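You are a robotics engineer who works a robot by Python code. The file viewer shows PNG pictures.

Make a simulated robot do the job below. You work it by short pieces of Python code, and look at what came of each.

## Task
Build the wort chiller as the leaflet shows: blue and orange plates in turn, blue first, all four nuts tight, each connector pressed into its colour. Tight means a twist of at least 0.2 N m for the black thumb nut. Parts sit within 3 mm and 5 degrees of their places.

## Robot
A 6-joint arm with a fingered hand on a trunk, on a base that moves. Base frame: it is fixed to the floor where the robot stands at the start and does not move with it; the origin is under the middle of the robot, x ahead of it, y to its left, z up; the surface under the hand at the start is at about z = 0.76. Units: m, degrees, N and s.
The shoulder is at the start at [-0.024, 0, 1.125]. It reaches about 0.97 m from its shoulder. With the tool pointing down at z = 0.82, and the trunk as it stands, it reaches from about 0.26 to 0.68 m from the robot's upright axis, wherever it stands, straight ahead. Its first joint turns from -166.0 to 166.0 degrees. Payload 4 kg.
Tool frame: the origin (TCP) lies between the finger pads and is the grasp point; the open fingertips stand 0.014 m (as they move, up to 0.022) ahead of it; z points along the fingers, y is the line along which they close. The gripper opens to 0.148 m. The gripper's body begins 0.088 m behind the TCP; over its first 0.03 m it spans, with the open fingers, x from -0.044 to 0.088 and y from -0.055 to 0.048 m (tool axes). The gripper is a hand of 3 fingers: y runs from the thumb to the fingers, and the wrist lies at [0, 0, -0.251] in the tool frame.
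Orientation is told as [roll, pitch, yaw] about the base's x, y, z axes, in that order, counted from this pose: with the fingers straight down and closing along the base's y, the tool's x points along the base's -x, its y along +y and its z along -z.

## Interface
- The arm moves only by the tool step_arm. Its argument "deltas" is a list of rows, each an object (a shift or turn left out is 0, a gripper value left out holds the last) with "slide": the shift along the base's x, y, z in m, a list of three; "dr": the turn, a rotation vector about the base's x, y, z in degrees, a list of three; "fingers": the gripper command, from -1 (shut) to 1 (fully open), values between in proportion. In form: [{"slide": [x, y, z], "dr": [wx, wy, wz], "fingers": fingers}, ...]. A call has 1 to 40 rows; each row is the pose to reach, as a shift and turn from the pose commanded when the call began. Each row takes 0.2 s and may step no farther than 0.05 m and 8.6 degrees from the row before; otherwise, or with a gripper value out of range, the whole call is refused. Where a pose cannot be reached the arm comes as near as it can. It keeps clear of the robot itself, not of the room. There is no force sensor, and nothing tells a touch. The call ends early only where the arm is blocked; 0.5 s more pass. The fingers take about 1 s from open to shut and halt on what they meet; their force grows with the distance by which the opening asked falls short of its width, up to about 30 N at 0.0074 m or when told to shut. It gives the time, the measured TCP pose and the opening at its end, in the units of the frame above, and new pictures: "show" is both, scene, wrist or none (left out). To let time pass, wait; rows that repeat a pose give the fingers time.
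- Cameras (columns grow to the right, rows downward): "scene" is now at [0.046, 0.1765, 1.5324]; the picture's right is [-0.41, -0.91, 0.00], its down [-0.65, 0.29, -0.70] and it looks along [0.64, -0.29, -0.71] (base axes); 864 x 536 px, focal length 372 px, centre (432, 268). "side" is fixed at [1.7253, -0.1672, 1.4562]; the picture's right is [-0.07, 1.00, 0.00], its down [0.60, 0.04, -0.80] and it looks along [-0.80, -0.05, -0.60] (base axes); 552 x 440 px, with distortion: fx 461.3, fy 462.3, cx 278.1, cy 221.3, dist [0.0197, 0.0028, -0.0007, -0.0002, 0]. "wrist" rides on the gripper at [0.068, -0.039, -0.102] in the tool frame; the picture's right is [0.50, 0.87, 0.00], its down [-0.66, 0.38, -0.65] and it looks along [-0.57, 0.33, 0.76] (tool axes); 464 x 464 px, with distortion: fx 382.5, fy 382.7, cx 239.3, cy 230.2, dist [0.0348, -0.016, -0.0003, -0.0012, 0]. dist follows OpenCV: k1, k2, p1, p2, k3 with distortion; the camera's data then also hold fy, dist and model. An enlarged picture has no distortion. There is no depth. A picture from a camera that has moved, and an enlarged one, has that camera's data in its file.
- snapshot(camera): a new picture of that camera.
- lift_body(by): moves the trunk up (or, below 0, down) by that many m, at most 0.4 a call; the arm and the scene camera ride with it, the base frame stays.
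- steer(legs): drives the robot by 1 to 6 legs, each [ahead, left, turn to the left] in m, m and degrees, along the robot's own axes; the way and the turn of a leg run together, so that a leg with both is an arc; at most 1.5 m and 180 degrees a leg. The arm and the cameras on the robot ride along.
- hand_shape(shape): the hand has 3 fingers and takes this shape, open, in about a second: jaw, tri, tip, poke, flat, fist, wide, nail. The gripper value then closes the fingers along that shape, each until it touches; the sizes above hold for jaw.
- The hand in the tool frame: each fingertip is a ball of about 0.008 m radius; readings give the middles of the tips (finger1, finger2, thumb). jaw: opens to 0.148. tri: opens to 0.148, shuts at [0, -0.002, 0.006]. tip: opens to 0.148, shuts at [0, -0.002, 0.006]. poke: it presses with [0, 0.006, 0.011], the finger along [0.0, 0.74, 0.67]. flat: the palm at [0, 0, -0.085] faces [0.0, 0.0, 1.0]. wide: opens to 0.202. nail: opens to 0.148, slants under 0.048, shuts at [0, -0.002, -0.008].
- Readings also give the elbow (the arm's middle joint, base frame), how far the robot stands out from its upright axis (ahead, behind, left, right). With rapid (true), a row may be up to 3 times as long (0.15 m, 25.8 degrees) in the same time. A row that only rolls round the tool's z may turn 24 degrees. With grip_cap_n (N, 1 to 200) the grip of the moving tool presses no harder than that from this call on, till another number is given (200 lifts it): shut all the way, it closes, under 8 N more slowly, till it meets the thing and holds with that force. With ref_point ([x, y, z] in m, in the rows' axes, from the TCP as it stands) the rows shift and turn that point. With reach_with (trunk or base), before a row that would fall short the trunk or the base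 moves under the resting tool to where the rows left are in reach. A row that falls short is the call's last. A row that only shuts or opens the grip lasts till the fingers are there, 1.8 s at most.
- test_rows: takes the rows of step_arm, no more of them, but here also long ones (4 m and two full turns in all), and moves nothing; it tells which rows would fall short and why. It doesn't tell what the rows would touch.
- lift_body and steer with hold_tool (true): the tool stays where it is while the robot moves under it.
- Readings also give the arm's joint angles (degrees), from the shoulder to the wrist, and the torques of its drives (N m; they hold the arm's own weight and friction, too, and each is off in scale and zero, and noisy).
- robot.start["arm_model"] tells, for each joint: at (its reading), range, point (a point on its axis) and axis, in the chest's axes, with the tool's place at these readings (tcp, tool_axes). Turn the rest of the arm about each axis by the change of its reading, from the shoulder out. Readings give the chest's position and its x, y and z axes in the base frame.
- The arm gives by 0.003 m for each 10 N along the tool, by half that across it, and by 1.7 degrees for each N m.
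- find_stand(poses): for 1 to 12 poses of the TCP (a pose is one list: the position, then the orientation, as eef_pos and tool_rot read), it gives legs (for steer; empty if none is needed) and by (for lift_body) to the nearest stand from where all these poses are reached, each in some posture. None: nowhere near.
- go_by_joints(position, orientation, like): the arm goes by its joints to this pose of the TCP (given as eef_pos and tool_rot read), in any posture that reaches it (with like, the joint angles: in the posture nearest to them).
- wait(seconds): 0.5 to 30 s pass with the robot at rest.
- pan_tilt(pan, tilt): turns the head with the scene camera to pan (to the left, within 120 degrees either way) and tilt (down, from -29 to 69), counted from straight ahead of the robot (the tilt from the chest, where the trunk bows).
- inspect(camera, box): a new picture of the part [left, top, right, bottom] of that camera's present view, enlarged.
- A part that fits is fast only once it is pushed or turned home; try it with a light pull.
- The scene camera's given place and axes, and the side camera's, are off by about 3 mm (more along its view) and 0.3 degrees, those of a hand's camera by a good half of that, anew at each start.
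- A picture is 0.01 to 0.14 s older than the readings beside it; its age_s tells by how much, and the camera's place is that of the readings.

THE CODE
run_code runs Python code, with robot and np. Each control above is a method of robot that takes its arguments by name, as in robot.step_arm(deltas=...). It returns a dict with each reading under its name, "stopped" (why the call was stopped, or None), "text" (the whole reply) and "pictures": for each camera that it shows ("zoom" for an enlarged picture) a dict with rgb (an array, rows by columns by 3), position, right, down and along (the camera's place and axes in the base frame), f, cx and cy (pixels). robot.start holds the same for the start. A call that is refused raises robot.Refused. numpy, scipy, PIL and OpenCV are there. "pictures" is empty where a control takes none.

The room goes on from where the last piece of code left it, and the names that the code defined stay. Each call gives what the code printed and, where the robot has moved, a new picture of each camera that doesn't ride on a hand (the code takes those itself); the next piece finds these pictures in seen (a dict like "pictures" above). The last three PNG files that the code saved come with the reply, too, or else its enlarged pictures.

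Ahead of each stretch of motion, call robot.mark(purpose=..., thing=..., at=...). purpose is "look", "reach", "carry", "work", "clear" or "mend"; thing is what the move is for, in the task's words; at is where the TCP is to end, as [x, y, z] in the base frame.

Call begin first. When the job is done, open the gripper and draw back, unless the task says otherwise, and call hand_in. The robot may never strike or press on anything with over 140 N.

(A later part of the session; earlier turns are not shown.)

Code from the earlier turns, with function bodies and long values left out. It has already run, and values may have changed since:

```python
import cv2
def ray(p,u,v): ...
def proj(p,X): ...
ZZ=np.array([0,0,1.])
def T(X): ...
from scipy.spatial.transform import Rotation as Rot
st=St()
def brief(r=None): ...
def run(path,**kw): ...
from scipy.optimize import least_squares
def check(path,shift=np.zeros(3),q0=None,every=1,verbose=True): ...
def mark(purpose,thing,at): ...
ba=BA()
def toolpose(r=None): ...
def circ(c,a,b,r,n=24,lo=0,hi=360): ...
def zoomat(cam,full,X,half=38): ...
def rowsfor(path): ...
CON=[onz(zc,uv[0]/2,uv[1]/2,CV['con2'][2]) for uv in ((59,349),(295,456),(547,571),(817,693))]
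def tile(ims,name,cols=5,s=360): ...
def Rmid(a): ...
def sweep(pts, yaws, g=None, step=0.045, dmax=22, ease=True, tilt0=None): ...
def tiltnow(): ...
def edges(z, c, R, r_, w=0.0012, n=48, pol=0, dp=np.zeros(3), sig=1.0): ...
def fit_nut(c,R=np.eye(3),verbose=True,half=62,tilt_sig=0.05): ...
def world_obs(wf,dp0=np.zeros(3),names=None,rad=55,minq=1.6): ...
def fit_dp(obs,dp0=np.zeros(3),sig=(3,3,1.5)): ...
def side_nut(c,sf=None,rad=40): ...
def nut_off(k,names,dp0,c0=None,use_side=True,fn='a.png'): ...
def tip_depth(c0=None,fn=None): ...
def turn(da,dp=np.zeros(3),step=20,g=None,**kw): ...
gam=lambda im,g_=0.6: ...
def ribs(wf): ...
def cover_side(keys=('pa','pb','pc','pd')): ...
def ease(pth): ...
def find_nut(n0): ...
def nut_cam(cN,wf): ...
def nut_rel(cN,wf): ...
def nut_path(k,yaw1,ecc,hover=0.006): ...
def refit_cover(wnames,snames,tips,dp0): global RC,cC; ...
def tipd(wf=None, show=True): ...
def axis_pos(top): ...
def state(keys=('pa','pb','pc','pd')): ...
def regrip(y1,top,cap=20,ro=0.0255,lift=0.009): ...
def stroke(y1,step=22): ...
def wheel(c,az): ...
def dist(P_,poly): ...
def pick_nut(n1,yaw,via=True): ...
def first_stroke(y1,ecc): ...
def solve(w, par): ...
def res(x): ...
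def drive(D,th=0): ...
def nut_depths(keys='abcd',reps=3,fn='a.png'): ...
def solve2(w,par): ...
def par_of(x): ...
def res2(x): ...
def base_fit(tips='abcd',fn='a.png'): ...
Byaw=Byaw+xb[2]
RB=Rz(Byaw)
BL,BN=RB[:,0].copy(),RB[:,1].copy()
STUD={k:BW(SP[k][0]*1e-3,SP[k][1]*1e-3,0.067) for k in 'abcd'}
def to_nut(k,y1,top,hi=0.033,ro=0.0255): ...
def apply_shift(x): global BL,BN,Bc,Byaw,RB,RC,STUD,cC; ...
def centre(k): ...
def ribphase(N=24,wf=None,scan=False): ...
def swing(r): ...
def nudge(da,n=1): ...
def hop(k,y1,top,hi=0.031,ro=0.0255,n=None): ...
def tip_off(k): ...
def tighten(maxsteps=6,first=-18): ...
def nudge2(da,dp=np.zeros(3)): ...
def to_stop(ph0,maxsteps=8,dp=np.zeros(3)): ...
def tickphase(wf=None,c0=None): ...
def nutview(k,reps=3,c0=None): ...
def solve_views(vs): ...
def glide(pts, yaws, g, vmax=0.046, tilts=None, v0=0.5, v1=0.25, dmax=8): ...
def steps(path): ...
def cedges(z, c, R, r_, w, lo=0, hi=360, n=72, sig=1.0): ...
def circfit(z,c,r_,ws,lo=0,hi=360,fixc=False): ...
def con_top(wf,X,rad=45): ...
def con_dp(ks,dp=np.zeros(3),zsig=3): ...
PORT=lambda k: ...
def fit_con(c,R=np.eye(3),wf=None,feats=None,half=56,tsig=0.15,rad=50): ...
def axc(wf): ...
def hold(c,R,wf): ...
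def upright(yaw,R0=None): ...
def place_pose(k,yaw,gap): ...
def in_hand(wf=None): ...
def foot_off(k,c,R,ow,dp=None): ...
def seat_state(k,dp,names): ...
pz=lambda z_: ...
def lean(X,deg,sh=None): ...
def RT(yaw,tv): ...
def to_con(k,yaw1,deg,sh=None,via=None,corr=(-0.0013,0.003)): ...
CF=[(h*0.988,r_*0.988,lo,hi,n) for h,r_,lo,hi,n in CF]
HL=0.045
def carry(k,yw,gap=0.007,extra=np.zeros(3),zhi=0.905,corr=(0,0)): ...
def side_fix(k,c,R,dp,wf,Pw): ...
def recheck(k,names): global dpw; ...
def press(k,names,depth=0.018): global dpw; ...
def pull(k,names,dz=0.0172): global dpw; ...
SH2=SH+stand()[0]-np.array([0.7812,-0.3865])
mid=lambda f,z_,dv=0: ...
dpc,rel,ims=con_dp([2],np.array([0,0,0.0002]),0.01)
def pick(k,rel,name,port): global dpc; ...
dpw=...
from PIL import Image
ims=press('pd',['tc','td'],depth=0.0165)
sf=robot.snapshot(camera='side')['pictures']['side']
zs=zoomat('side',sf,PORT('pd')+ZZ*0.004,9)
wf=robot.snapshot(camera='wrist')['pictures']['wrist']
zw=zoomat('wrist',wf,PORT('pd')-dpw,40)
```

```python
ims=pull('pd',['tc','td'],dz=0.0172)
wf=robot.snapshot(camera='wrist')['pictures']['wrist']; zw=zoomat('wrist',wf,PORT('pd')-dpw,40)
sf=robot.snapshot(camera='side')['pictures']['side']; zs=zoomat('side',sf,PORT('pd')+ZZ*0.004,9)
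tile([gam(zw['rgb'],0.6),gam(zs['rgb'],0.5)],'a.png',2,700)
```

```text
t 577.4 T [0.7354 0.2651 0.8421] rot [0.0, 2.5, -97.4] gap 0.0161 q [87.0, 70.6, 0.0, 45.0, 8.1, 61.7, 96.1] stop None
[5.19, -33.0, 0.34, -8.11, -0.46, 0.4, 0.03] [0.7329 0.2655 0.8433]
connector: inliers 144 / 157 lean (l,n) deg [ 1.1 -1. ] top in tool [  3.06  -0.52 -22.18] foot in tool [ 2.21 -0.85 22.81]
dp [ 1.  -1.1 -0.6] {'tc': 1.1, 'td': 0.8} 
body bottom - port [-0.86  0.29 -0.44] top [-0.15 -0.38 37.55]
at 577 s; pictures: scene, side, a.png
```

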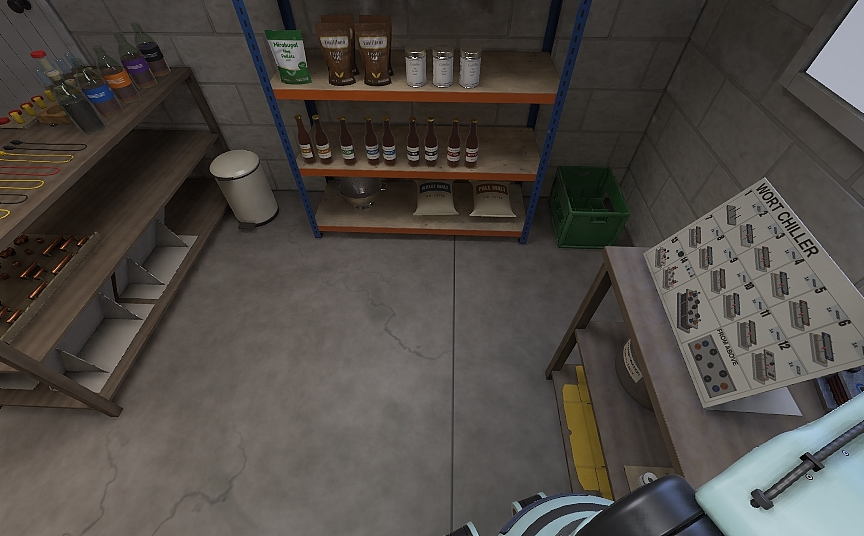

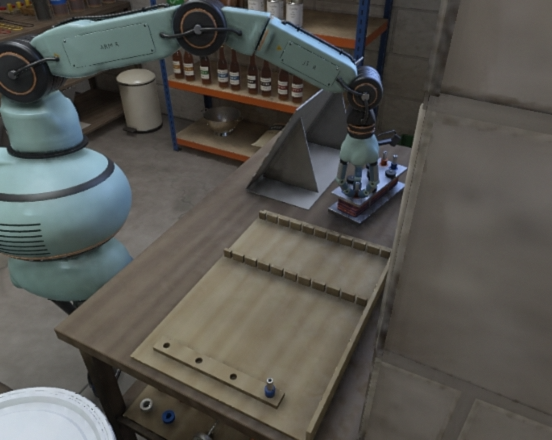

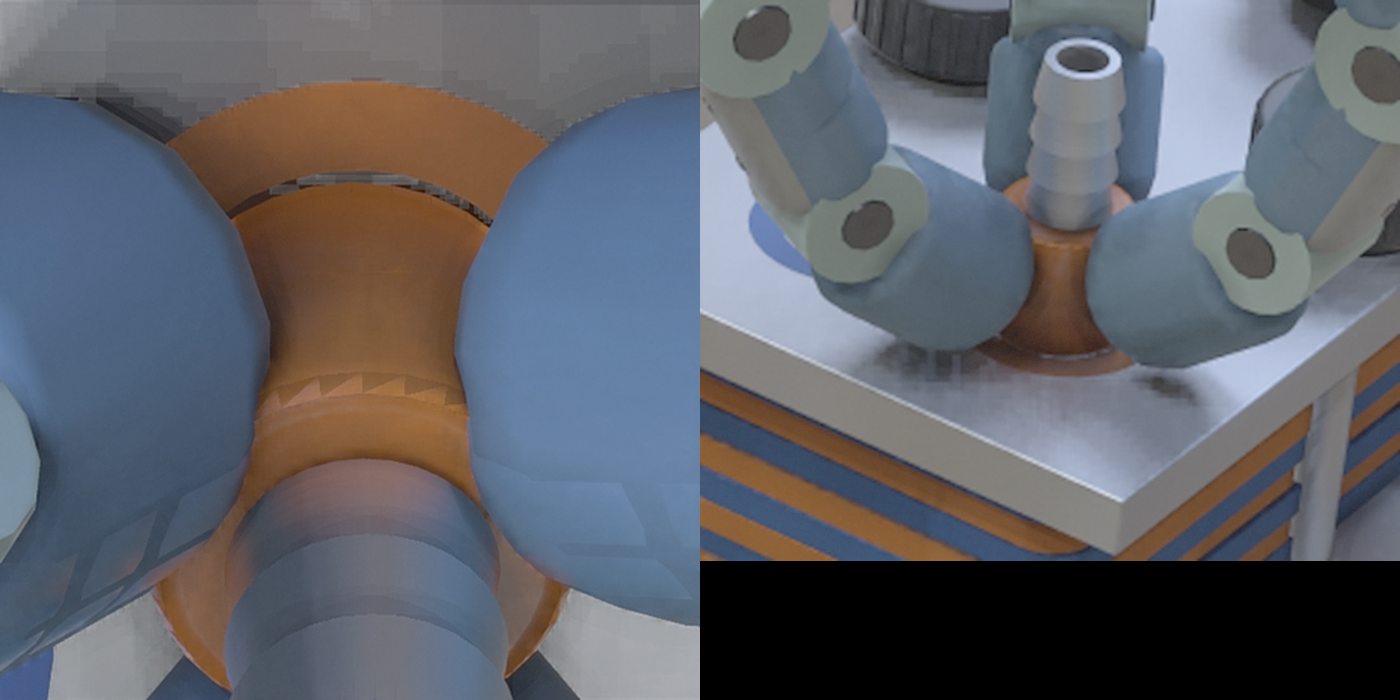

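```python
path,hov=to_con(3,-82,3.5,SH2,corr=(-0.001,0.001))
print(len(path),steps(path),T(hov)); q=check(path,every=2)
print([ (k,T(CON[k])) for k in range(4)], dpc, dpw)
```

```text
18 (np.float64(0.0479), np.float64(1.3)) [1.274  0.3144 0.8364]
0 [0.7329 0.2655 0.8423] [87. 71. 44.  8. 62. 96.] err 0.0000 forearm 0.062 hand 0.094
2 [0.7329 0.2655 0.8793] [87. 68. 45.  8. 65. 96.] err 0.0000 forearm 0.091 hand 0.096
4 [0.779  0.268  0.9066] [91. 62. 53.  8. 63. 90.] err 0.0000 forearm 0.122 hand 0.095
6 [0.8719 0.2695 0.9118] [99. 57. 64.  9. 58. 80.] err 0.0000 forearm 0.162 hand 0.131
8 [0.9583 0.2713 0.9103] [106.  56.  69.   9.  55.  69.] err 0.0000 forearm 0.214 hand 0.193
10 [1.0439 0.273  0.9038] [113.  57.  70.   8.  54.  59.] err 0.0000 forearm 0.272 hand 0.261
12 [1.1273 0.2815 0.8944] [121.  61.  65.   8.  55.  50.] err 0.0000 forearm 0.328 hand 0.332
14 [1.2123 0.2999 0.878 ] [127.  70.  51.   7.  61.  42.] err 0.0000 forearm 0.373 hand 0.412
16 [1.2677 0.3129 0.8457] [131.  81.  33.   6.  67.  38.] err 0.0000 forearm 0.382 hand 0.469
17 [1.274  0.3144 0.8364] [131.  84.  30.   6.  68.  38.] err 0.0000 forearm 0.380 hand 0.476
[(0, array([1.2743, 0.1022, 0.8144])), (1, array([1.2745, 0.1726, 0.8144])), (2, array([1.2749, 0.243 , 0.8144])), (3, array([1.275 , 0.3134, 0.8144]))] [-0.0005  0.0005  0.0002] [ 0.0001 -0.0015 -0.0006]
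at 577 s; pictures: none, as the robot has not moved
```

```python
pz=[(hov-ZZ*d,path[-1][1],path[-1][2]) for d in (0.02,0.04,0.045)]
check(pz,q0=q); tr=robot.test_rows(deltas=rowsfor(path+pz)); print(tr['text'][:600])
ok='short' not in tr['text'] or 'none' in tr['text'].lower() or 'no row' in tr['text'].lower()
print(ok)
```

```text
0 [1.274  0.3144 0.8164] [131.  86.  28.   6.  67.  38.] err 0.0000 forearm 0.375 hand 0.480
1 [1.274  0.3144 0.7964] [131.  89.  26.   6.  67.  38.] err 0.0000 forearm 0.370 hand 0.480
2 [1.274  0.3144 0.7914] [131.  89.  25.   6.  67.  38.] err 0.0000 forearm 0.369 hand 0.480
every row is in reach
fingertips at the last pose, as now bent (base frame): [[1.302, -0.199, 0.791], [1.305, -0.22, 0.79], [1.284, -0.212, 0.789]]
True
at 577 s; pictures: scene, side
```

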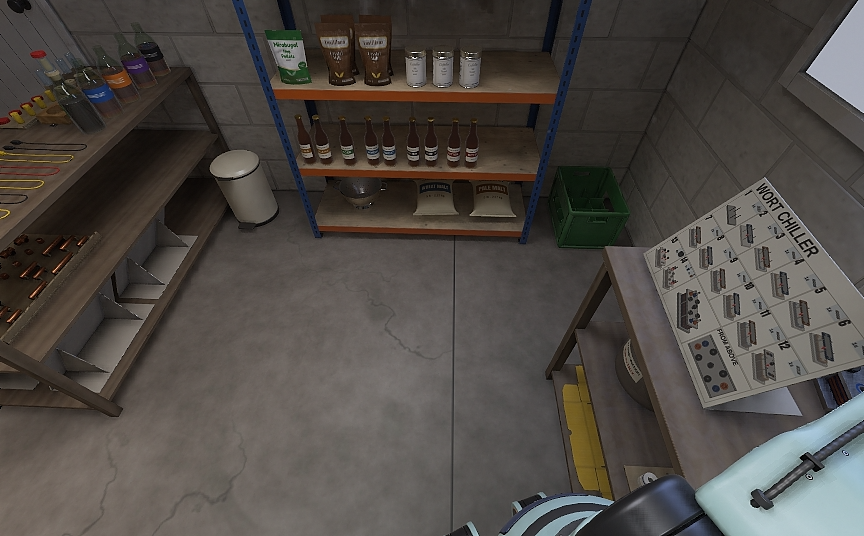

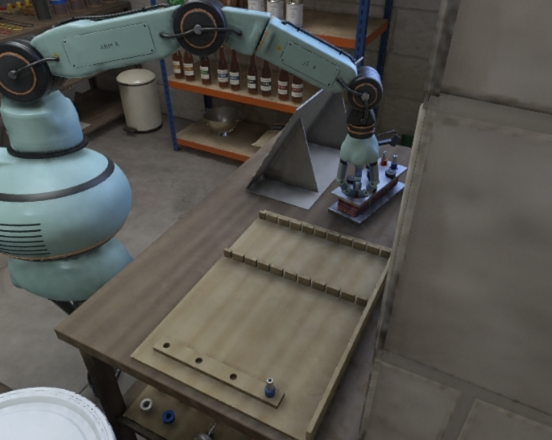

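```python
mark('clear','orange connector',path[1][0]); r=run(path[:2])
if not r['stopped']:
    mark('reach','blue connector',CON[3]-ZZ*0.0185); r=run(path[2:]); st.yaw=-82; brief(r)
    dpc,rel,ims=con_dp([3],dpc,0.01)
    wf=robot.snapshot(camera='wrist')['pictures']['wrist']
    sf=robot.snapshot(camera='side')['pictures']['side']
    tile([gam(wf['rgb'])]+ims+[gam(zoomat('side',sf,PORT('pd')+ZZ*0.015,22)['rgb'],0.7)],'a.png',3,600)
```

```text
t 582.0 T [1.2772 0.3115 0.8385] rot [2.7, 2.3, -82.4] gap 0.0261 q [131.5, 83.2, 0.0, 30.6, 6.1, 67.9, 38.0] stop None
3 [1.2745 0.3135 0.8142] r 3.201
dp (T) [ 0.44 -0.14  0.2 ] res [0. 0. 0.] top rel TCP (T) [ -1.9    2.71 -23.61]
at 582 s; pictures: scene, side, a.png
```

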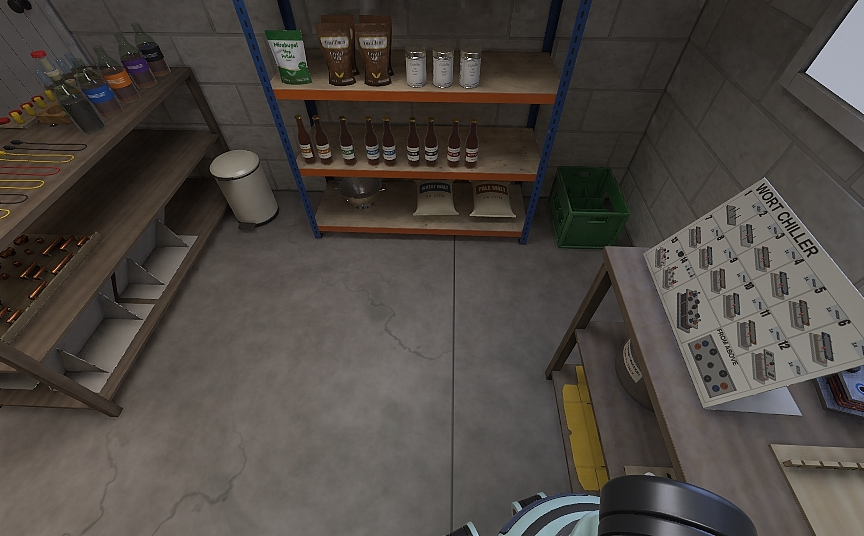

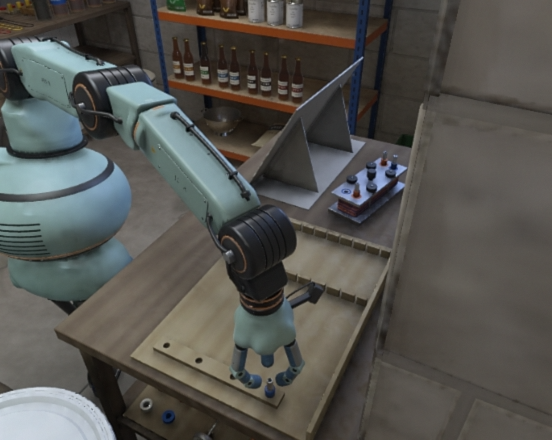

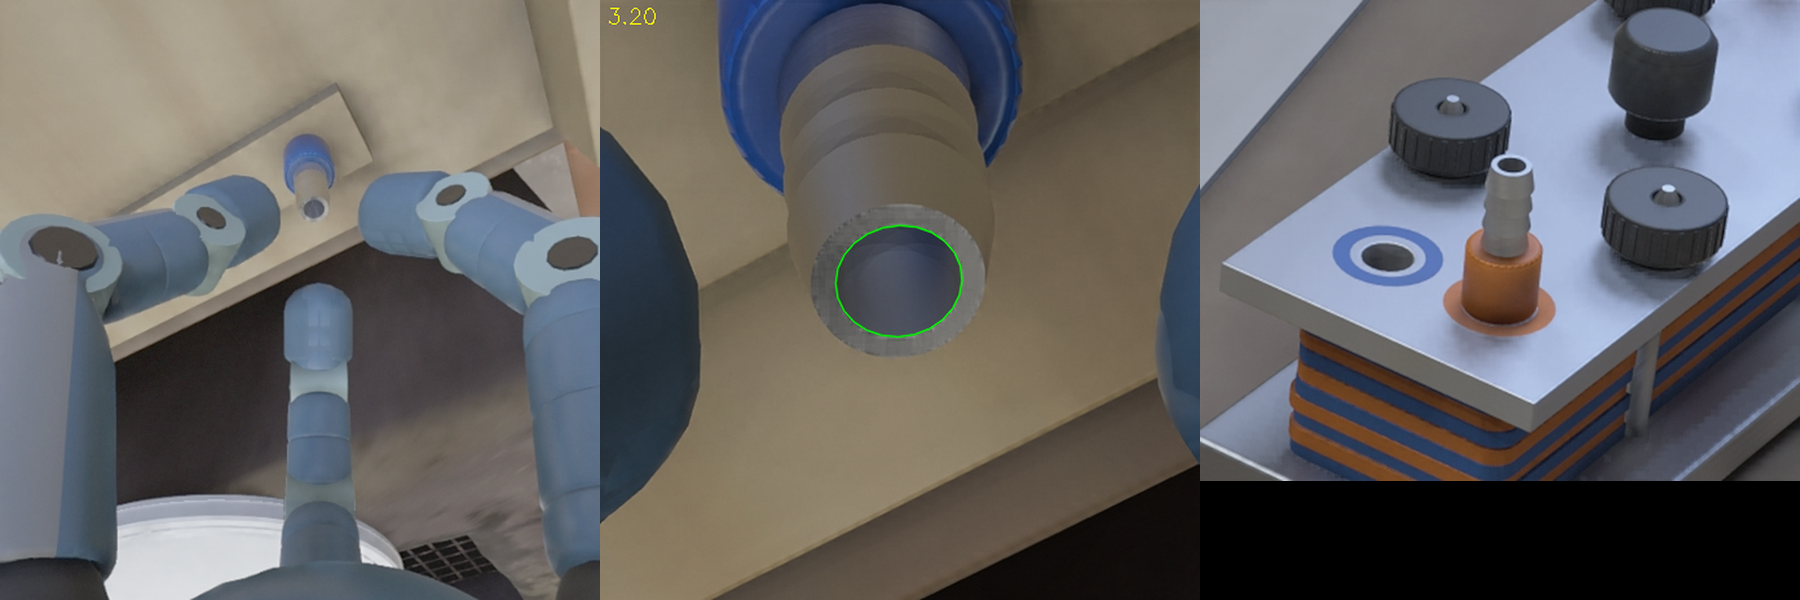

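```python
ims=pick(3,rel,'blue connector','pc')
if ims: tile(ims,'a.png',2,700)
```

```text
t 583.0 T [1.274  0.3156 0.7978] rot [2.7, 2.3, -82.4] gap 0.0261 q [130.8, 90.4, 0.0, 22.7, 6.1, 68.6, 38.8] stop None
[2.51, -28.85, 0.49, -6.37, 0.08, -0.15, 0.1]
3 [1.2746 0.3132 0.8142] r 3.236
dp (T) [0.32 0.13 0.2 ] res [-0.  0.  0.] top rel TCP (T) [ 1.1  -1.68 18.63]
shut 0.0121 (array([-1., -1., -1.]), array([12. , 14.3, 13.8])) [[0.0105, 0.0059, 0.0044], [-0.0123, 0.0073, 0.0059], [-0.0002, -0.0138, 0.0054]] [2.28, -28.81, 0.48, -7.19, 0.06, -0.23, 0.13]
t 585.5 T [1.2748 0.3141 0.8203] rot [2.7, 2.3, -82.4] gap 0.0121 q [131.1, 86.1, 0.0, 27.8, 6.1, 67.6, 38.4] stop None
(array([-1., -1., -1.]), array([12. , 14.3, 13.8])) [[0.0105, 0.0059, 0.0044], [-0.0123, 0.0073, 0.0059], [-0.0002, -0.0138, 0.0054]] [2.74, -28.73, 0.36, -7.03, -0.05, -0.03, 0.07]
connector: inliers 139 / 161 lean (l,n) deg [-0.5 -1.5] top in tool [  0.92   0.39 -20.44] foot in tool [-0.33 -0.66 24.53]
connector: inliers 147 / 168 lean (l,n) deg [-0.4 -1.4] top in tool [  0.89   0.41 -20.4 ] foot in tool [-0.38 -0.73 24.57]
at 585 s; pictures: scene, side, a.png
```

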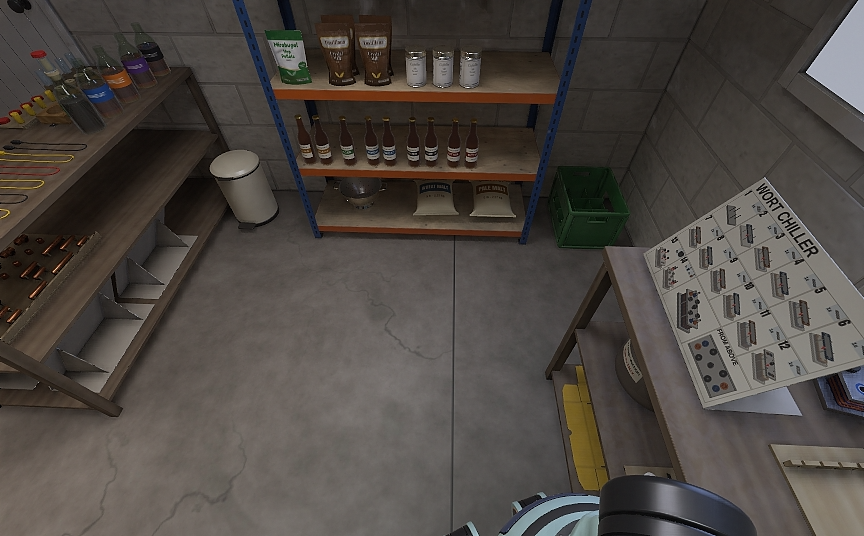

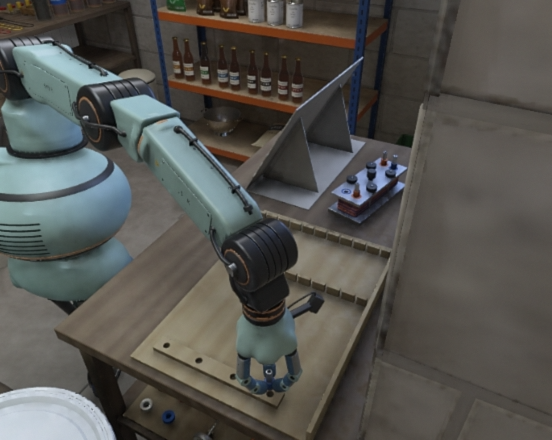

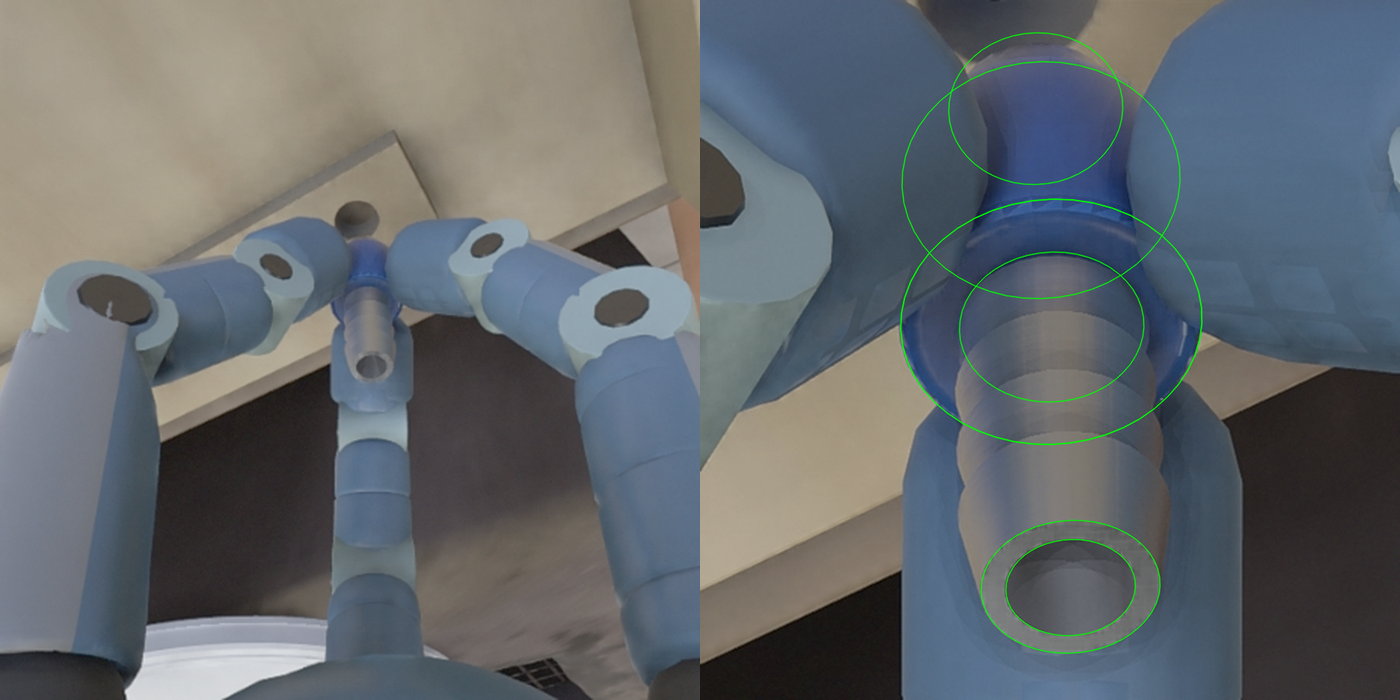

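```python
print(HL)
c,R,im,wf=in_hand()
sf=robot.snapshot(camera='side')['pictures']['side']; zs=zoomat('side',sf,c-ZZ*0.02,22)
zw=zoomat('wrist',wf,c-R[:,2]*0.034,38)
tile([gam(zw['rgb'],0.7),gam(zs['rgb'],0.6)],'a.png',2,900)
```

```text
0.045
connector: inliers 146 / 167 lean (l,n) deg [-0.4 -1.4] top in tool [  0.87   0.42 -20.38] foot in tool [-0.41 -0.73 24.59]
at 585 s; pictures: a.png
```

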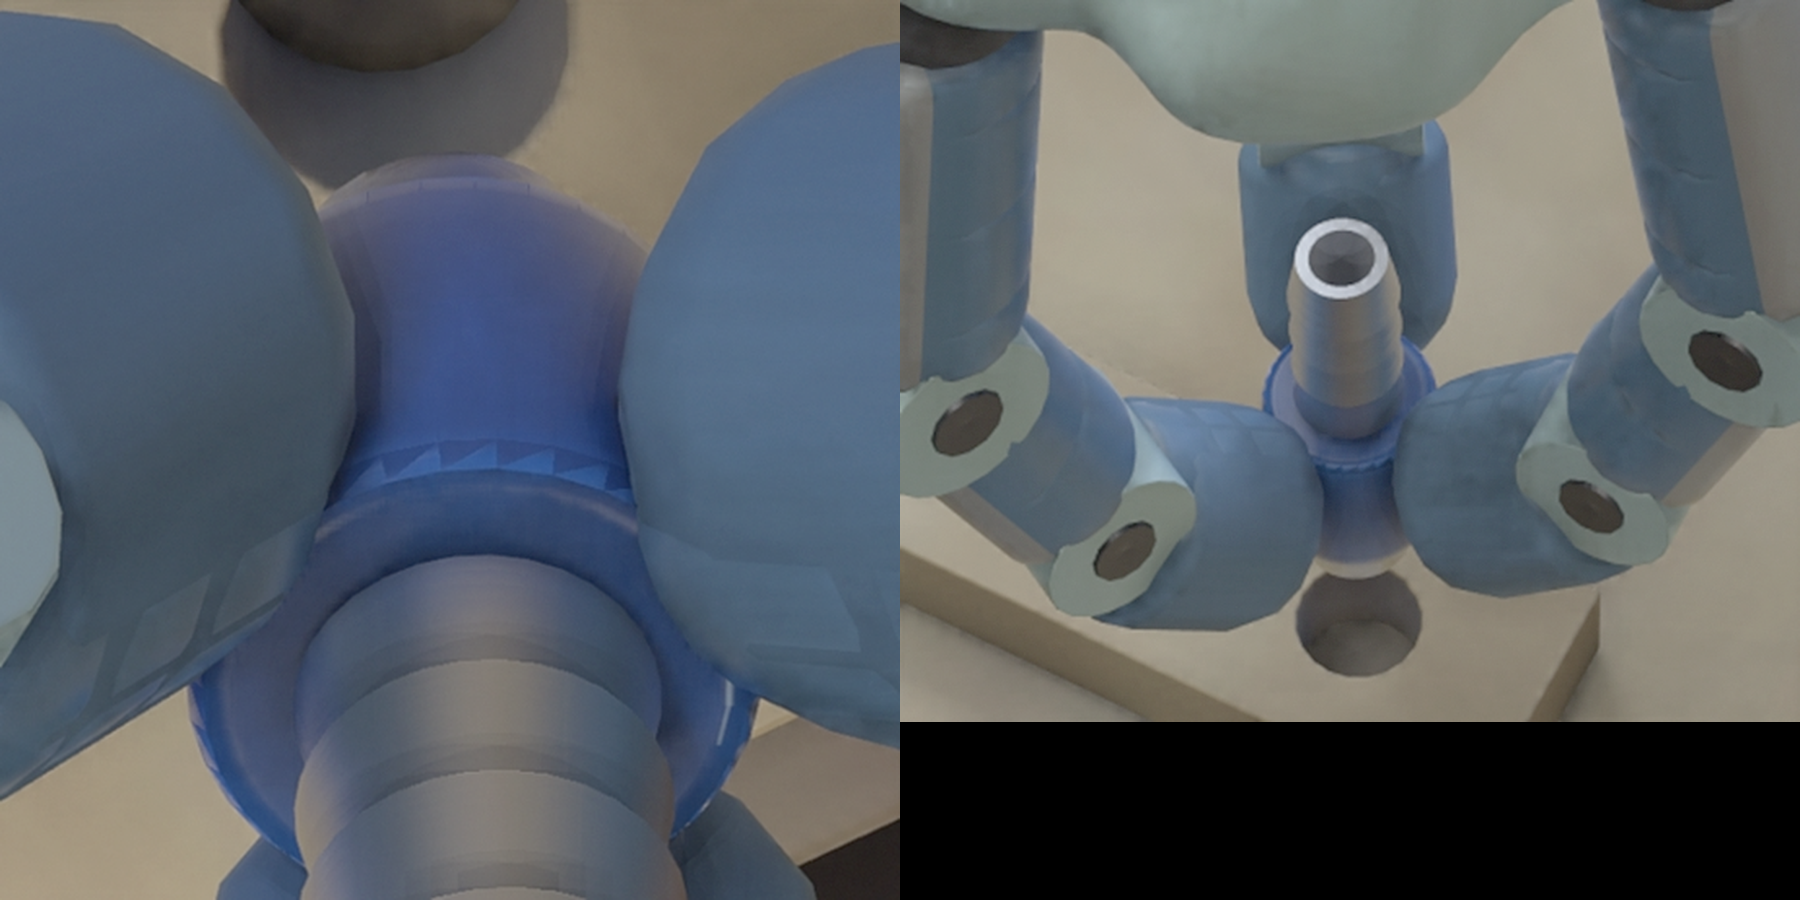

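```python
path,pe=carry('pc',Byaw,corr=(0,0.0008))
print(len(path),steps(path),T(pe)); q=check(path,every=2)
def clr(p,R):
    pts=[]
    for a in (-90,30,150):
        d=np.array([np.cos(np.radians(a)),np.sin(np.radians(a)),0])
        for rr,zz,rad in ((0.014,0.005,0.009),(0.024,0.0,0.010),(0.036,-0.008,0.011),(0.048,-0.025,0.012)): pts.append((p+R@(d*rr+np.array([0,0,zz])),rad))
    pts.append((p+R@np.array([0,0,0.019]),0.006))
    out=[]
    for nm,C,r_,zt in [('pd barb',PORT('pd'),0.0055,0.862),('pd body',PORT('pd'),0.0085,0.840),('nut c',STUD['c'],0.016,0.842),('nut d',STUD['d'],0.016,0.842)]:
        m=min(np.hypot(max(np.linalg.norm((X-C)[:2])-r_,0),max(X[2]-zt,0))-rad for X,rad in pts); out.append(round(m*1e3,1))
    return out
for p,R,g in path[-7:]+[(pe-ZZ*0.014,path[-1][1],-1)]: print(np.round(RB.T@(p-PORT('pc'))*1e3,1),clr(p,R))
print({k:np.round(RB.T@(STUD[k]-PORT('pc'))*1e3,1) for k in 'cd'})
```

```text
16 (np.float64(0.0473), np.float64(3.6)) [0.7258 0.238  0.8554]
0 [1.266  0.3128 0.8391] [131.  82.  33.   6.  67.  38.] err 0.0000 forearm 0.379 hand 0.468
2 [1.2075 0.2953 0.8798] [127.  69.  53.   7.  60.  34.] err 0.0000 forearm 0.372 hand 0.397
4 [1.1182 0.2721 0.8963] [120.  59.  68.   8.  54.  33.] err 0.0000 forearm 0.324 hand 0.300
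6 [1.0353 0.2587 0.901 ] [113.  55.  73.   9.  52.  32.] err 0.0000 forearm 0.263 hand 0.218
8 [0.9496 0.2524 0.9039] [105.  54.  73.   9.  52.  32.] err 0.0000 forearm 0.199 hand 0.145
10 [0.8641 0.2454 0.905 ] [98. 55. 70.  9. 54. 33.] err 0.0000 forearm 0.145 hand 0.092
12 [0.7768 0.2319 0.9005] [90. 57. 65.  9. 57. 34.] err 0.0000 forearm 0.105 hand 0.061
14 [0.7265 0.2378 0.8668] [86. 64. 55.  9. 59. 36.] err 0.0000 forearm 0.076 hand 0.069
15 [0.7258 0.238  0.8554] [86. 65. 54.  9. 58. 36.] err 0.0000 forearm 0.067 hand 0.068
[172.8  56.5  80. ] [np.float64(147.3), np.float64(153.2), np.float64(196.2), np.float64(180.2)]
[132.5  42.1  80.2] [np.float64(106.2), np.float64(115.1), np.float64(156.6), np.float64(140.7)]
[91.5 24.6 79.2] [np.float64(67.1), np.float64(81.2), np.float64(115.9), np.float64(103.7)]
[51.2  7.5 75.8] [np.float64(37.8), np.float64(55.9), np.float64(78.5), np.float64(73.8)]
[13.9  0.2 65.1] [np.float64(20.0), np.float64(32.9), np.float64(45.3), np.float64(48.8)]
[ 0.9  0.9 42. ] [np.float64(10.2), np.float64(15.6), np.float64(21.3), np.float64(24.8)]
[ 0.3  0.9 30.6] [np.float64(10.5), np.float64(10.6), np.float64(13.6), np.float64(15.1)]
[ 0.3  0.9 16.6] [np.float64(10.5), np.float64(7.5), np.float64(8.8), np.float64(4.6)]
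{'c': array([-43.3, -13.3,  16.4]), 'd': array([-43.3,  44.7,  16.4])}
at 585 s; pictures: none, as the robot has not moved
```

```python
yw=Byaw+4
path,pe=carry('pc',yw,corr=(0,0.0008)); print(steps(path),clr(pe-ZZ*0.014,path[-1][1]))
r=run(path); st.yaw=yw; brief(r); print(r['joint torques'],r['fingertips'])
c,R,im,wf=in_hand(); ow,ims=world_obs(wf,dpw); off,dpw,Pw=foot_off('pc',c,R,ow,dpw)
tile([gam(wf['rgb']),im]+ims,'a.png',4,450)
sf=robot.snapshot(camera='side')['pictures']['side']; zs=zoomat('side',sf,PORT('pc')+ZZ*0.02,20)
zw=zoomat('wrist',wf,PORT('pc')-dpw,45)
tile([gam(zw['rgb'],0.7),gam(zs['rgb'],0.6)],'b.png',2,900)
```

```text
(np.float64(0.0473), np.float64(3.9)) [np.float64(9.7), np.float64(6.7), np.float64(7.1), np.float64(5.8)]
t 589.1 T [0.7277 0.237  0.8566] rot [1.7, 1.8, -33.4] gap 0.0114 q [85.9, 64.3, 0.0, 55.6, 9.5, 57.5, 32.1] stop None
[3.27, -27.58, 0.09, -6.09, 0.08, -0.12, 0.01] [[0.0105, 0.0059, 0.0044], [-0.0123, 0.0073, 0.0059], [-0.0002, -0.0138, 0.0054]]
connector: inliers 139 / 153 lean (l,n) deg [ 2.3 -0.1] top in tool [  1.56  -0.37 -21.43] foot in tool [ 1.96 -1.47 23.56]
dp [-0.7  0.3 -0.5] {'pc': 0.8, 'tc': 1.7, 'hc': 93.0, 'td': 0.2, 'hd': 32.5} 
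foot - port (l,n,z) mm [-0.6  -1.15  7.56] port direct vs model [0.07 0.04 0.  ]
at 589 s; pictures: scene, side, a.png, b.png
```

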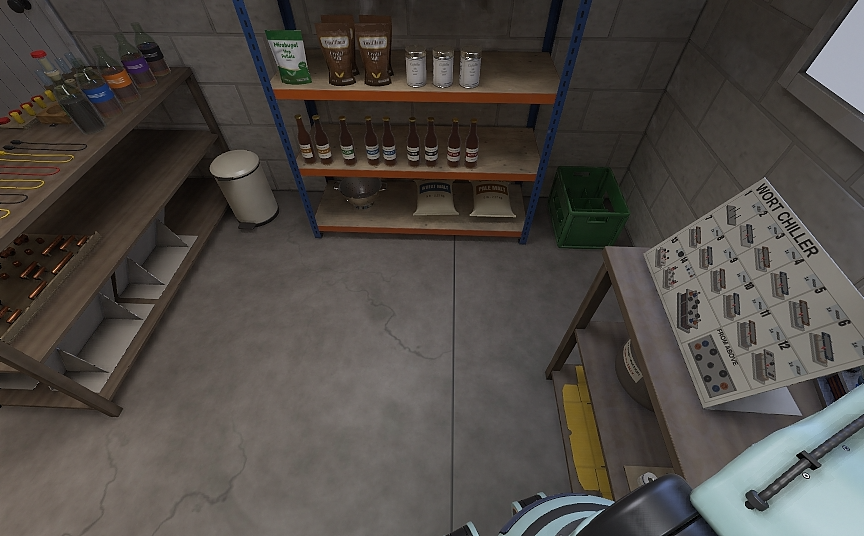

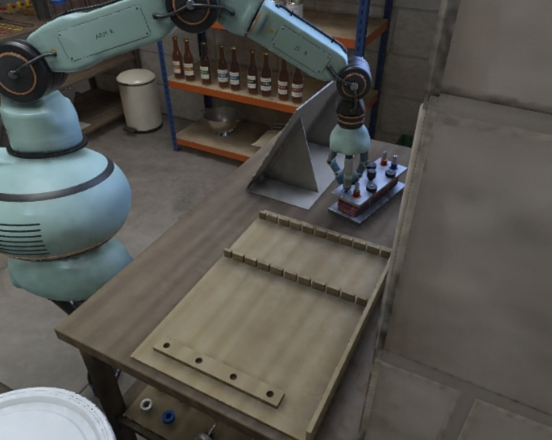

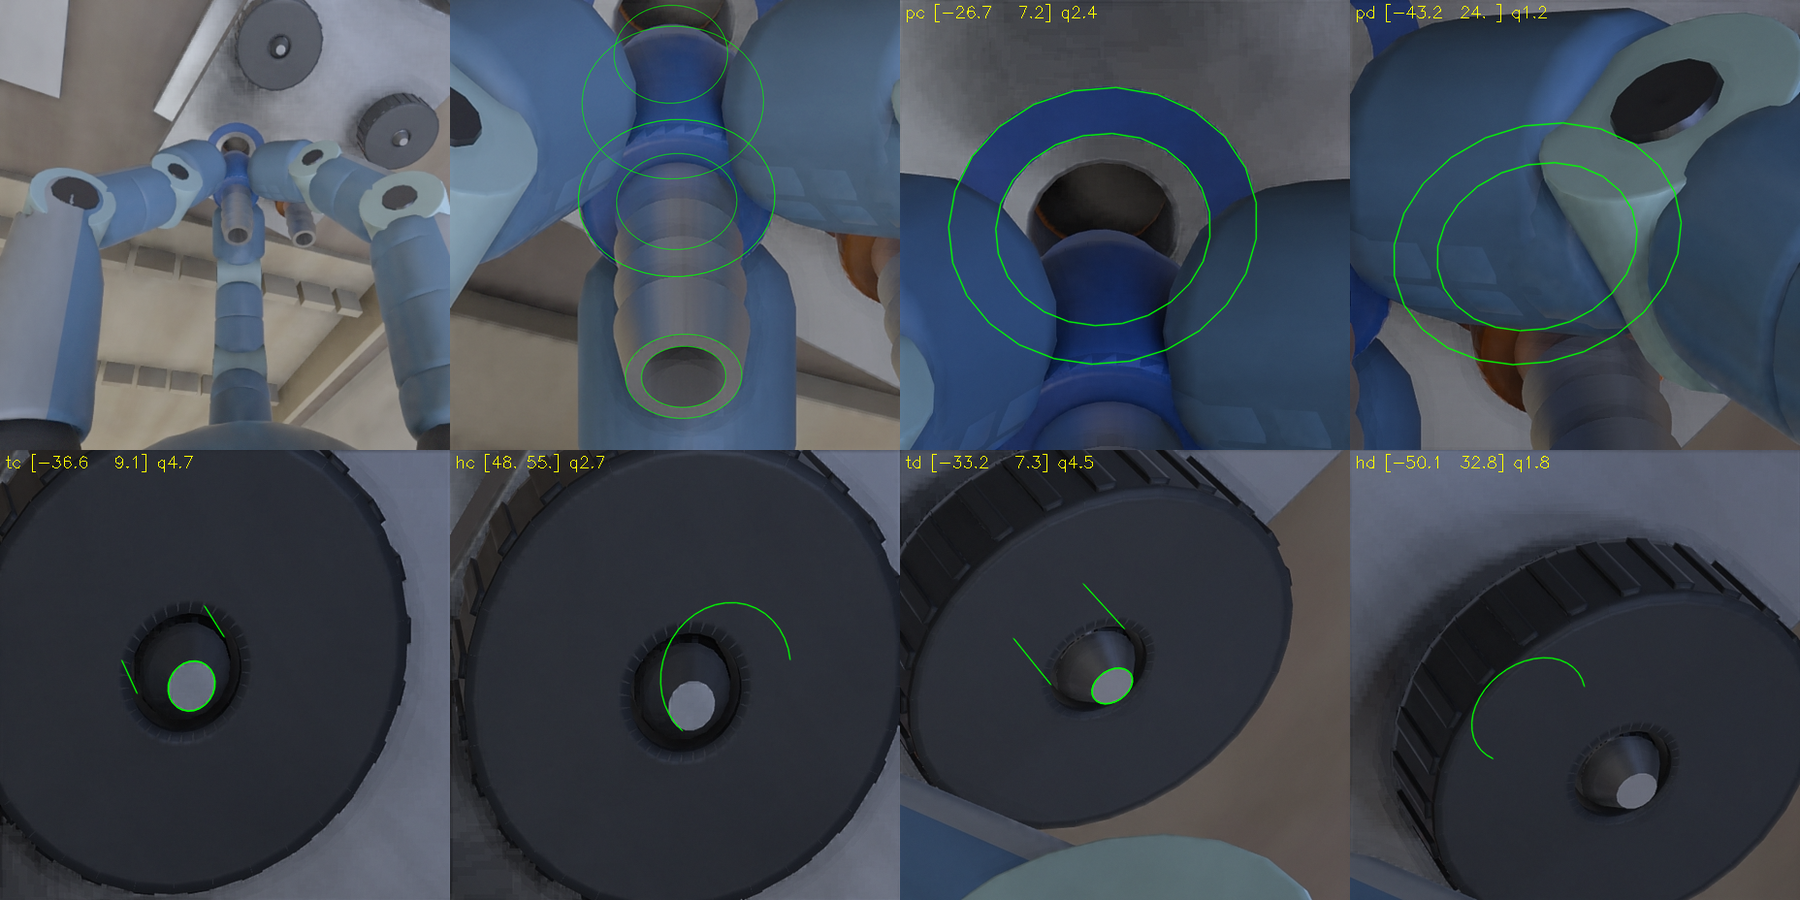

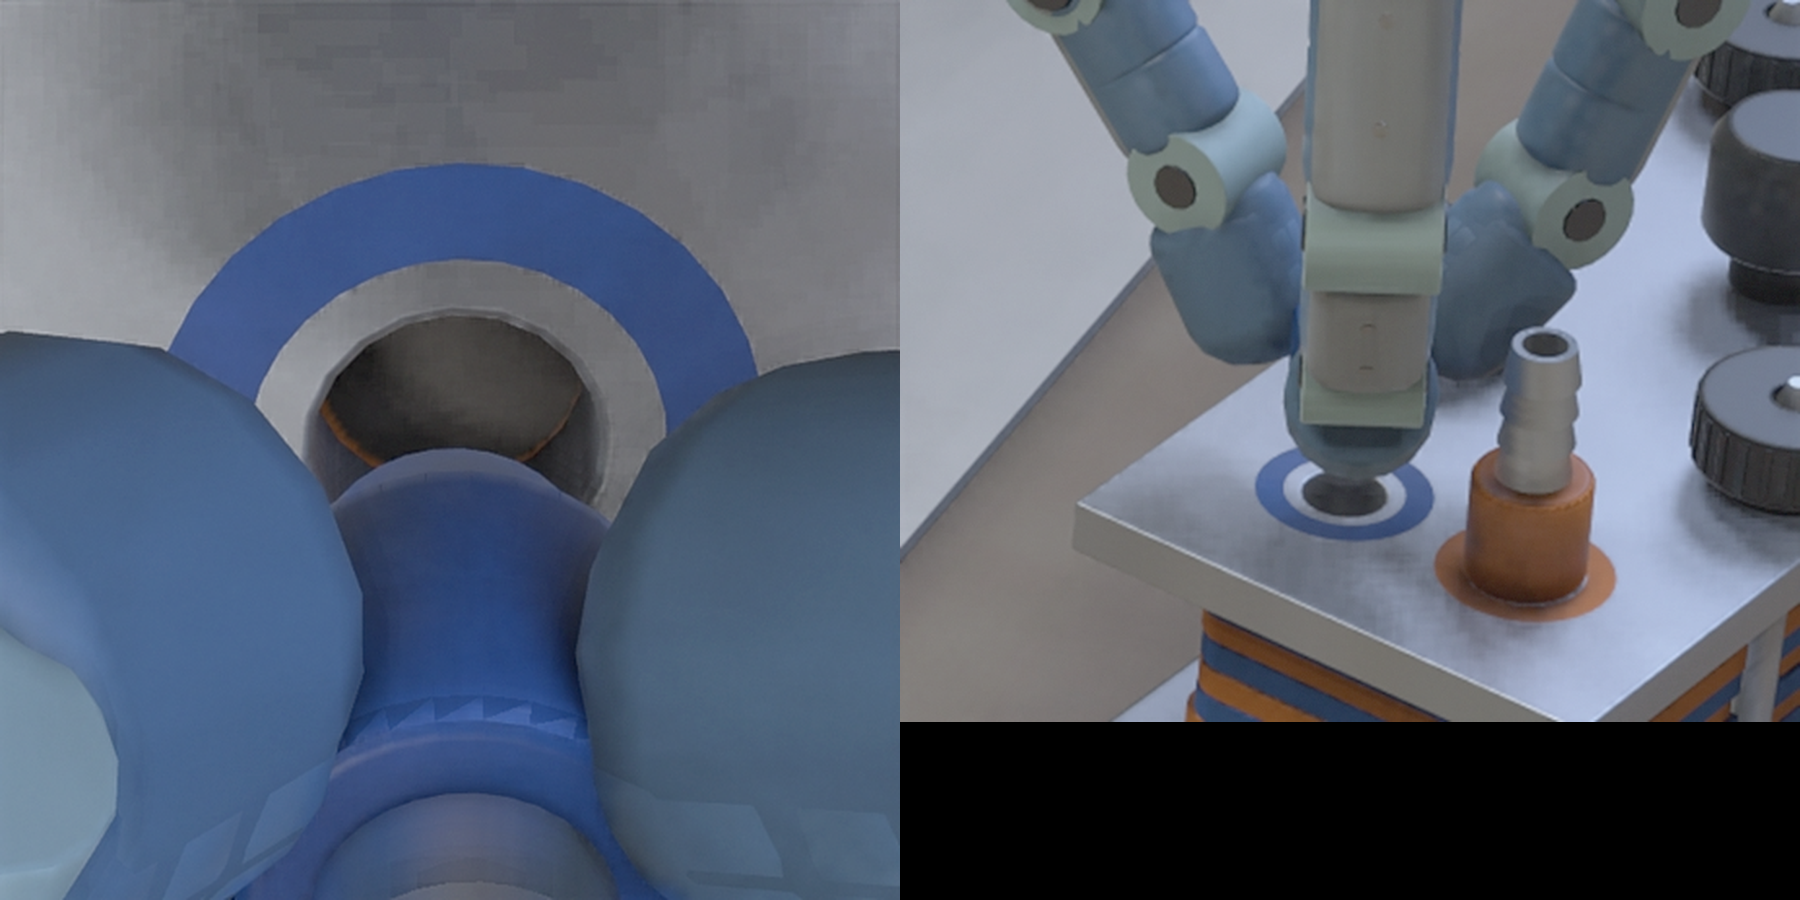

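```python
print(CF)
top0=np.array([0.88,0.41,-20.39])*1e-3; foot0=np.array([-0.40,-0.73,24.58])*1e-3
st.ctop=top0.copy(); st.cax=(top0-foot0)/np.linalg.norm(top0-foot0)
wf=robot.snapshot(camera='wrist')['pictures']['wrist']; Rt=toolpose()[1]; c=axc(wf)+Rt@st.ctop; a=Rt@st.cax; R=Rot.from_rotvec(np.cross(ZZ,a)).as_matrix()
def draw_con(c,R,wf,half=56,k=2):
    z=zoomat('wrist',wf,c-R[:,2]*0.019,half); im=cv2.resize(gam(z['rgb'],0.6),None,fx=k,fy=k,interpolation=cv2.INTER_CUBIC)
    for h,r_ in [(a[0],a[1]) for a in CF]+[(0.045,0.0055)]: cv2.polylines(im,[np.int32((proj(z,circ(c-R[:,2]*h,R[:,0],R[:,1],r_,48))*k+.5)*8)],False,(0,255,0),1,cv2.LINE_AA,3)
    return im
tile([draw_con(c,R,wf)],'a.png',1,928)
print(np.degrees(RB.T@a))
```

```text
[(0.0, 0.0031616, 0, 360, 60), (0.0, 0.0043669600000000005, 0, 360, 60), (0.021736, 0.008398000000000001, 70, 112, 10), (0.021736, 0.008398000000000001, 248, 290, 10), (0.0215384, 0.0051376, -45, 45, 16), (0.0363584, 0.008398000000000001, -24, 24, 16)]
[ 0.1863 -0.2358 57.295 ]
at 589 s; pictures: a.png
```

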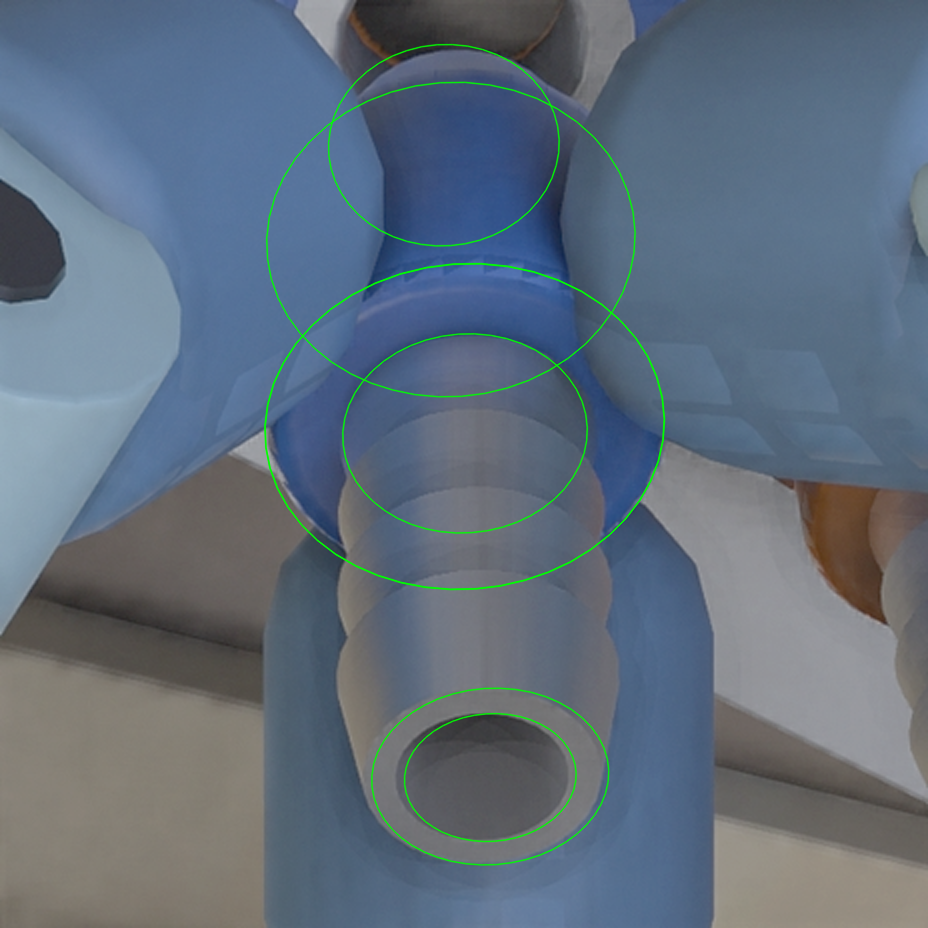

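```python
def fit_con2(c,R,wf,feats,ws=(0.0006,0.0004,0.0003,0.0003),half=60,tsig=0.15):
    z=zoomat('wrist',wf,c-R[:,2]*0.021,half); o=z['position']
    for w_ in ws:
        E=[(h,r_,e[0]) for h,r_,lo,hi,n in feats for e in cedges(z,c-R[:,2]*h,R,r_,w_,lo,hi,n,sig=1.3)]
        rays=np.array([ray(z,*e[2])[1] for e in E]); hh=np.array([e[0] for e in E]); rr=np.array([e[1] for e in E])
        def f(x):
            nn=Rot.from_rotvec([x[3],x[4],0]).as_matrix()@R[:,2]; cc=c+x[:3]*1e-3-np.outer(hh,nn); P_=o+rays*(((cc-o)@nn)/(rays@nn))[:,None]
            return np.r_[(np.linalg.norm(P_-cc,axis=1)-rr)/np.where(hh==0,0.00005,0.0001),x[3:5]/tsig,x[:3]/0.6]
        s_=least_squares(f,np.zeros(5),loss='cauchy'); c=c+s_.x[:3]*1e-3; R=Rot.from_rotvec([s_.x[3],s_.x[4],0]).as_matrix()@R
    print('inl',int((np.abs(s_.fun[:len(E)])<2).sum()),'/',len(E),{round(h,4):round(float(np.median(s_.fun[:len(E)][hh==h])),1) for h in set(hh)},'lean',np.round(np.degrees(RB.T@R[:,2])[:2],1),'top',np.round(nut_rel(c,wf)*1e3,2),'foot',np.round(nut_rel(c-R[:,2]*0.045,wf)*1e3,2))
    return c,R
wq=ba.corr(ba.par,'wrist',None,wf,wf); rt=wq['right']
c1=c-rt*0.0003; f1=c-R[:,2]*0.045+rt*0.0007; a1=(c1-f1)/np.linalg.norm(c1-f1); R1=Rot.from_rotvec(np.cross(ZZ,a1)).as_matrix()
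c2,R2=fit_con2(c1,R1,wf,CF)
ow,ims=world_obs(wf,dpw,names=['pc','tc','td'],rad=30); off,dpw,Pw=foot_off('pc',c2,R2,ow,dpw)
tile([draw_con(c2,R2,wf)],'a.png',1,928)
```

```text
inl 148 / 157 {np.float64(0.0): 0.1, np.float64(0.0217): -0.5, np.float64(0.0215): -0.1, np.float64(0.0364): 0.1} lean [ 1.5 -0.8] top [  0.98  -0.02 -20.66] foot [ 0.71 -0.66 24.33]
dp [-0.6  0.3 -0.4] {'pc': 1.0, 'tc': 0.9, 'td': 0.8} 
foot - port (l,n,z) mm [ 0.65 -0.27  6.82] port direct vs model [0.03 0.08 0.  ]
at 589 s; pictures: a.png
```

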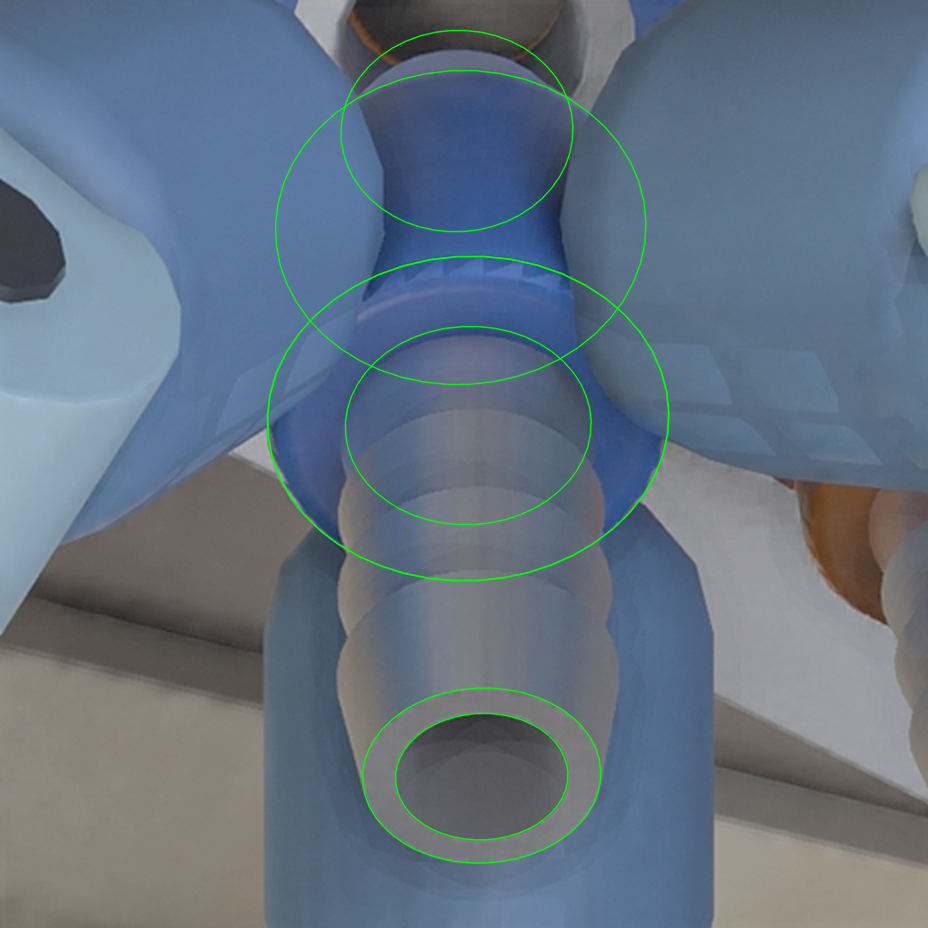

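```python
hold(c2,R2,wf)
p0=st.p.copy(); cor=-BL*0.0004+BN*0.0001
r=run([(p0+cor-ZZ*0.003,st.R,-1),(p0+cor-ZZ*0.0055,st.R,-1)]); brief(r); print(r['joint torques'],r['fingertips'])
def meas(k='pc',names=['pc','tc','td']):
    global dpw
    wf=robot.snapshot(camera='wrist')['pictures']['wrist']; Rt=toolpose()[1]; c=axc(wf)+Rt@st.ctop; a=Rt@st.cax; R=Rot.from_rotvec(np.cross(ZZ,a)).as_matrix()
    c,R=fit_con2(c,R,wf,CF); hold(c,R,wf)
    ow,ims=world_obs(wf,dpw,names=names,rad=35); off,dpw,Pw=foot_off(k,c,R,ow,dpw); print('top-port',np.round(RB.T@(c-Pw)*1e3,2))
    zw=zoomat('wrist',wf,PORT(k)-dpw,40)
    sf=robot.snapshot(camera='side')['pictures']['side']; zs=zoomat('side',sf,PORT(k)+ZZ*0.006,10)
    tile([draw_con(c,R,wf),gam(zw['rgb'],0.65),gam(zs['rgb'],0.55)],'a.png',3,640); return off
off=meas()
```

```text
t 589.7 T [0.7275 0.2376 0.8532] rot [1.6, 1.8, -33.5] gap 0.0114 q [85.9, 64.7, 0.0, 55.6, 9.6, 57.1, 32.1] stop None
[2.74, -26.62, 0.56, -6.45, 0.04, -0.13, 0.1] [[0.0105, 0.0059, 0.0044], [-0.0123, 0.0073, 0.0059], [-0.0002, -0.0138, 0.0054]]
inl 149 / 161 {np.float64(0.0): 0.0, np.float64(0.0217): -0.8, np.float64(0.0215): 0.3, np.float64(0.0364): -0.2} lean [ 1.6 -0.8] top [  0.97  -0.07 -20.67] foot [ 0.74 -0.59 24.33]
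dp [ 0.5  0.4 -0.2] {'pc': 0.9, 'tc': 1.1, 'td': 1.3} 
foot - port (l,n,z) mm [ 0.72 -0.18  1.94] port direct vs model [-0.07  0.02  0.  ]
top-port [ 1.95 -0.84 46.92]
at 590 s; pictures: scene, side, a.png
```

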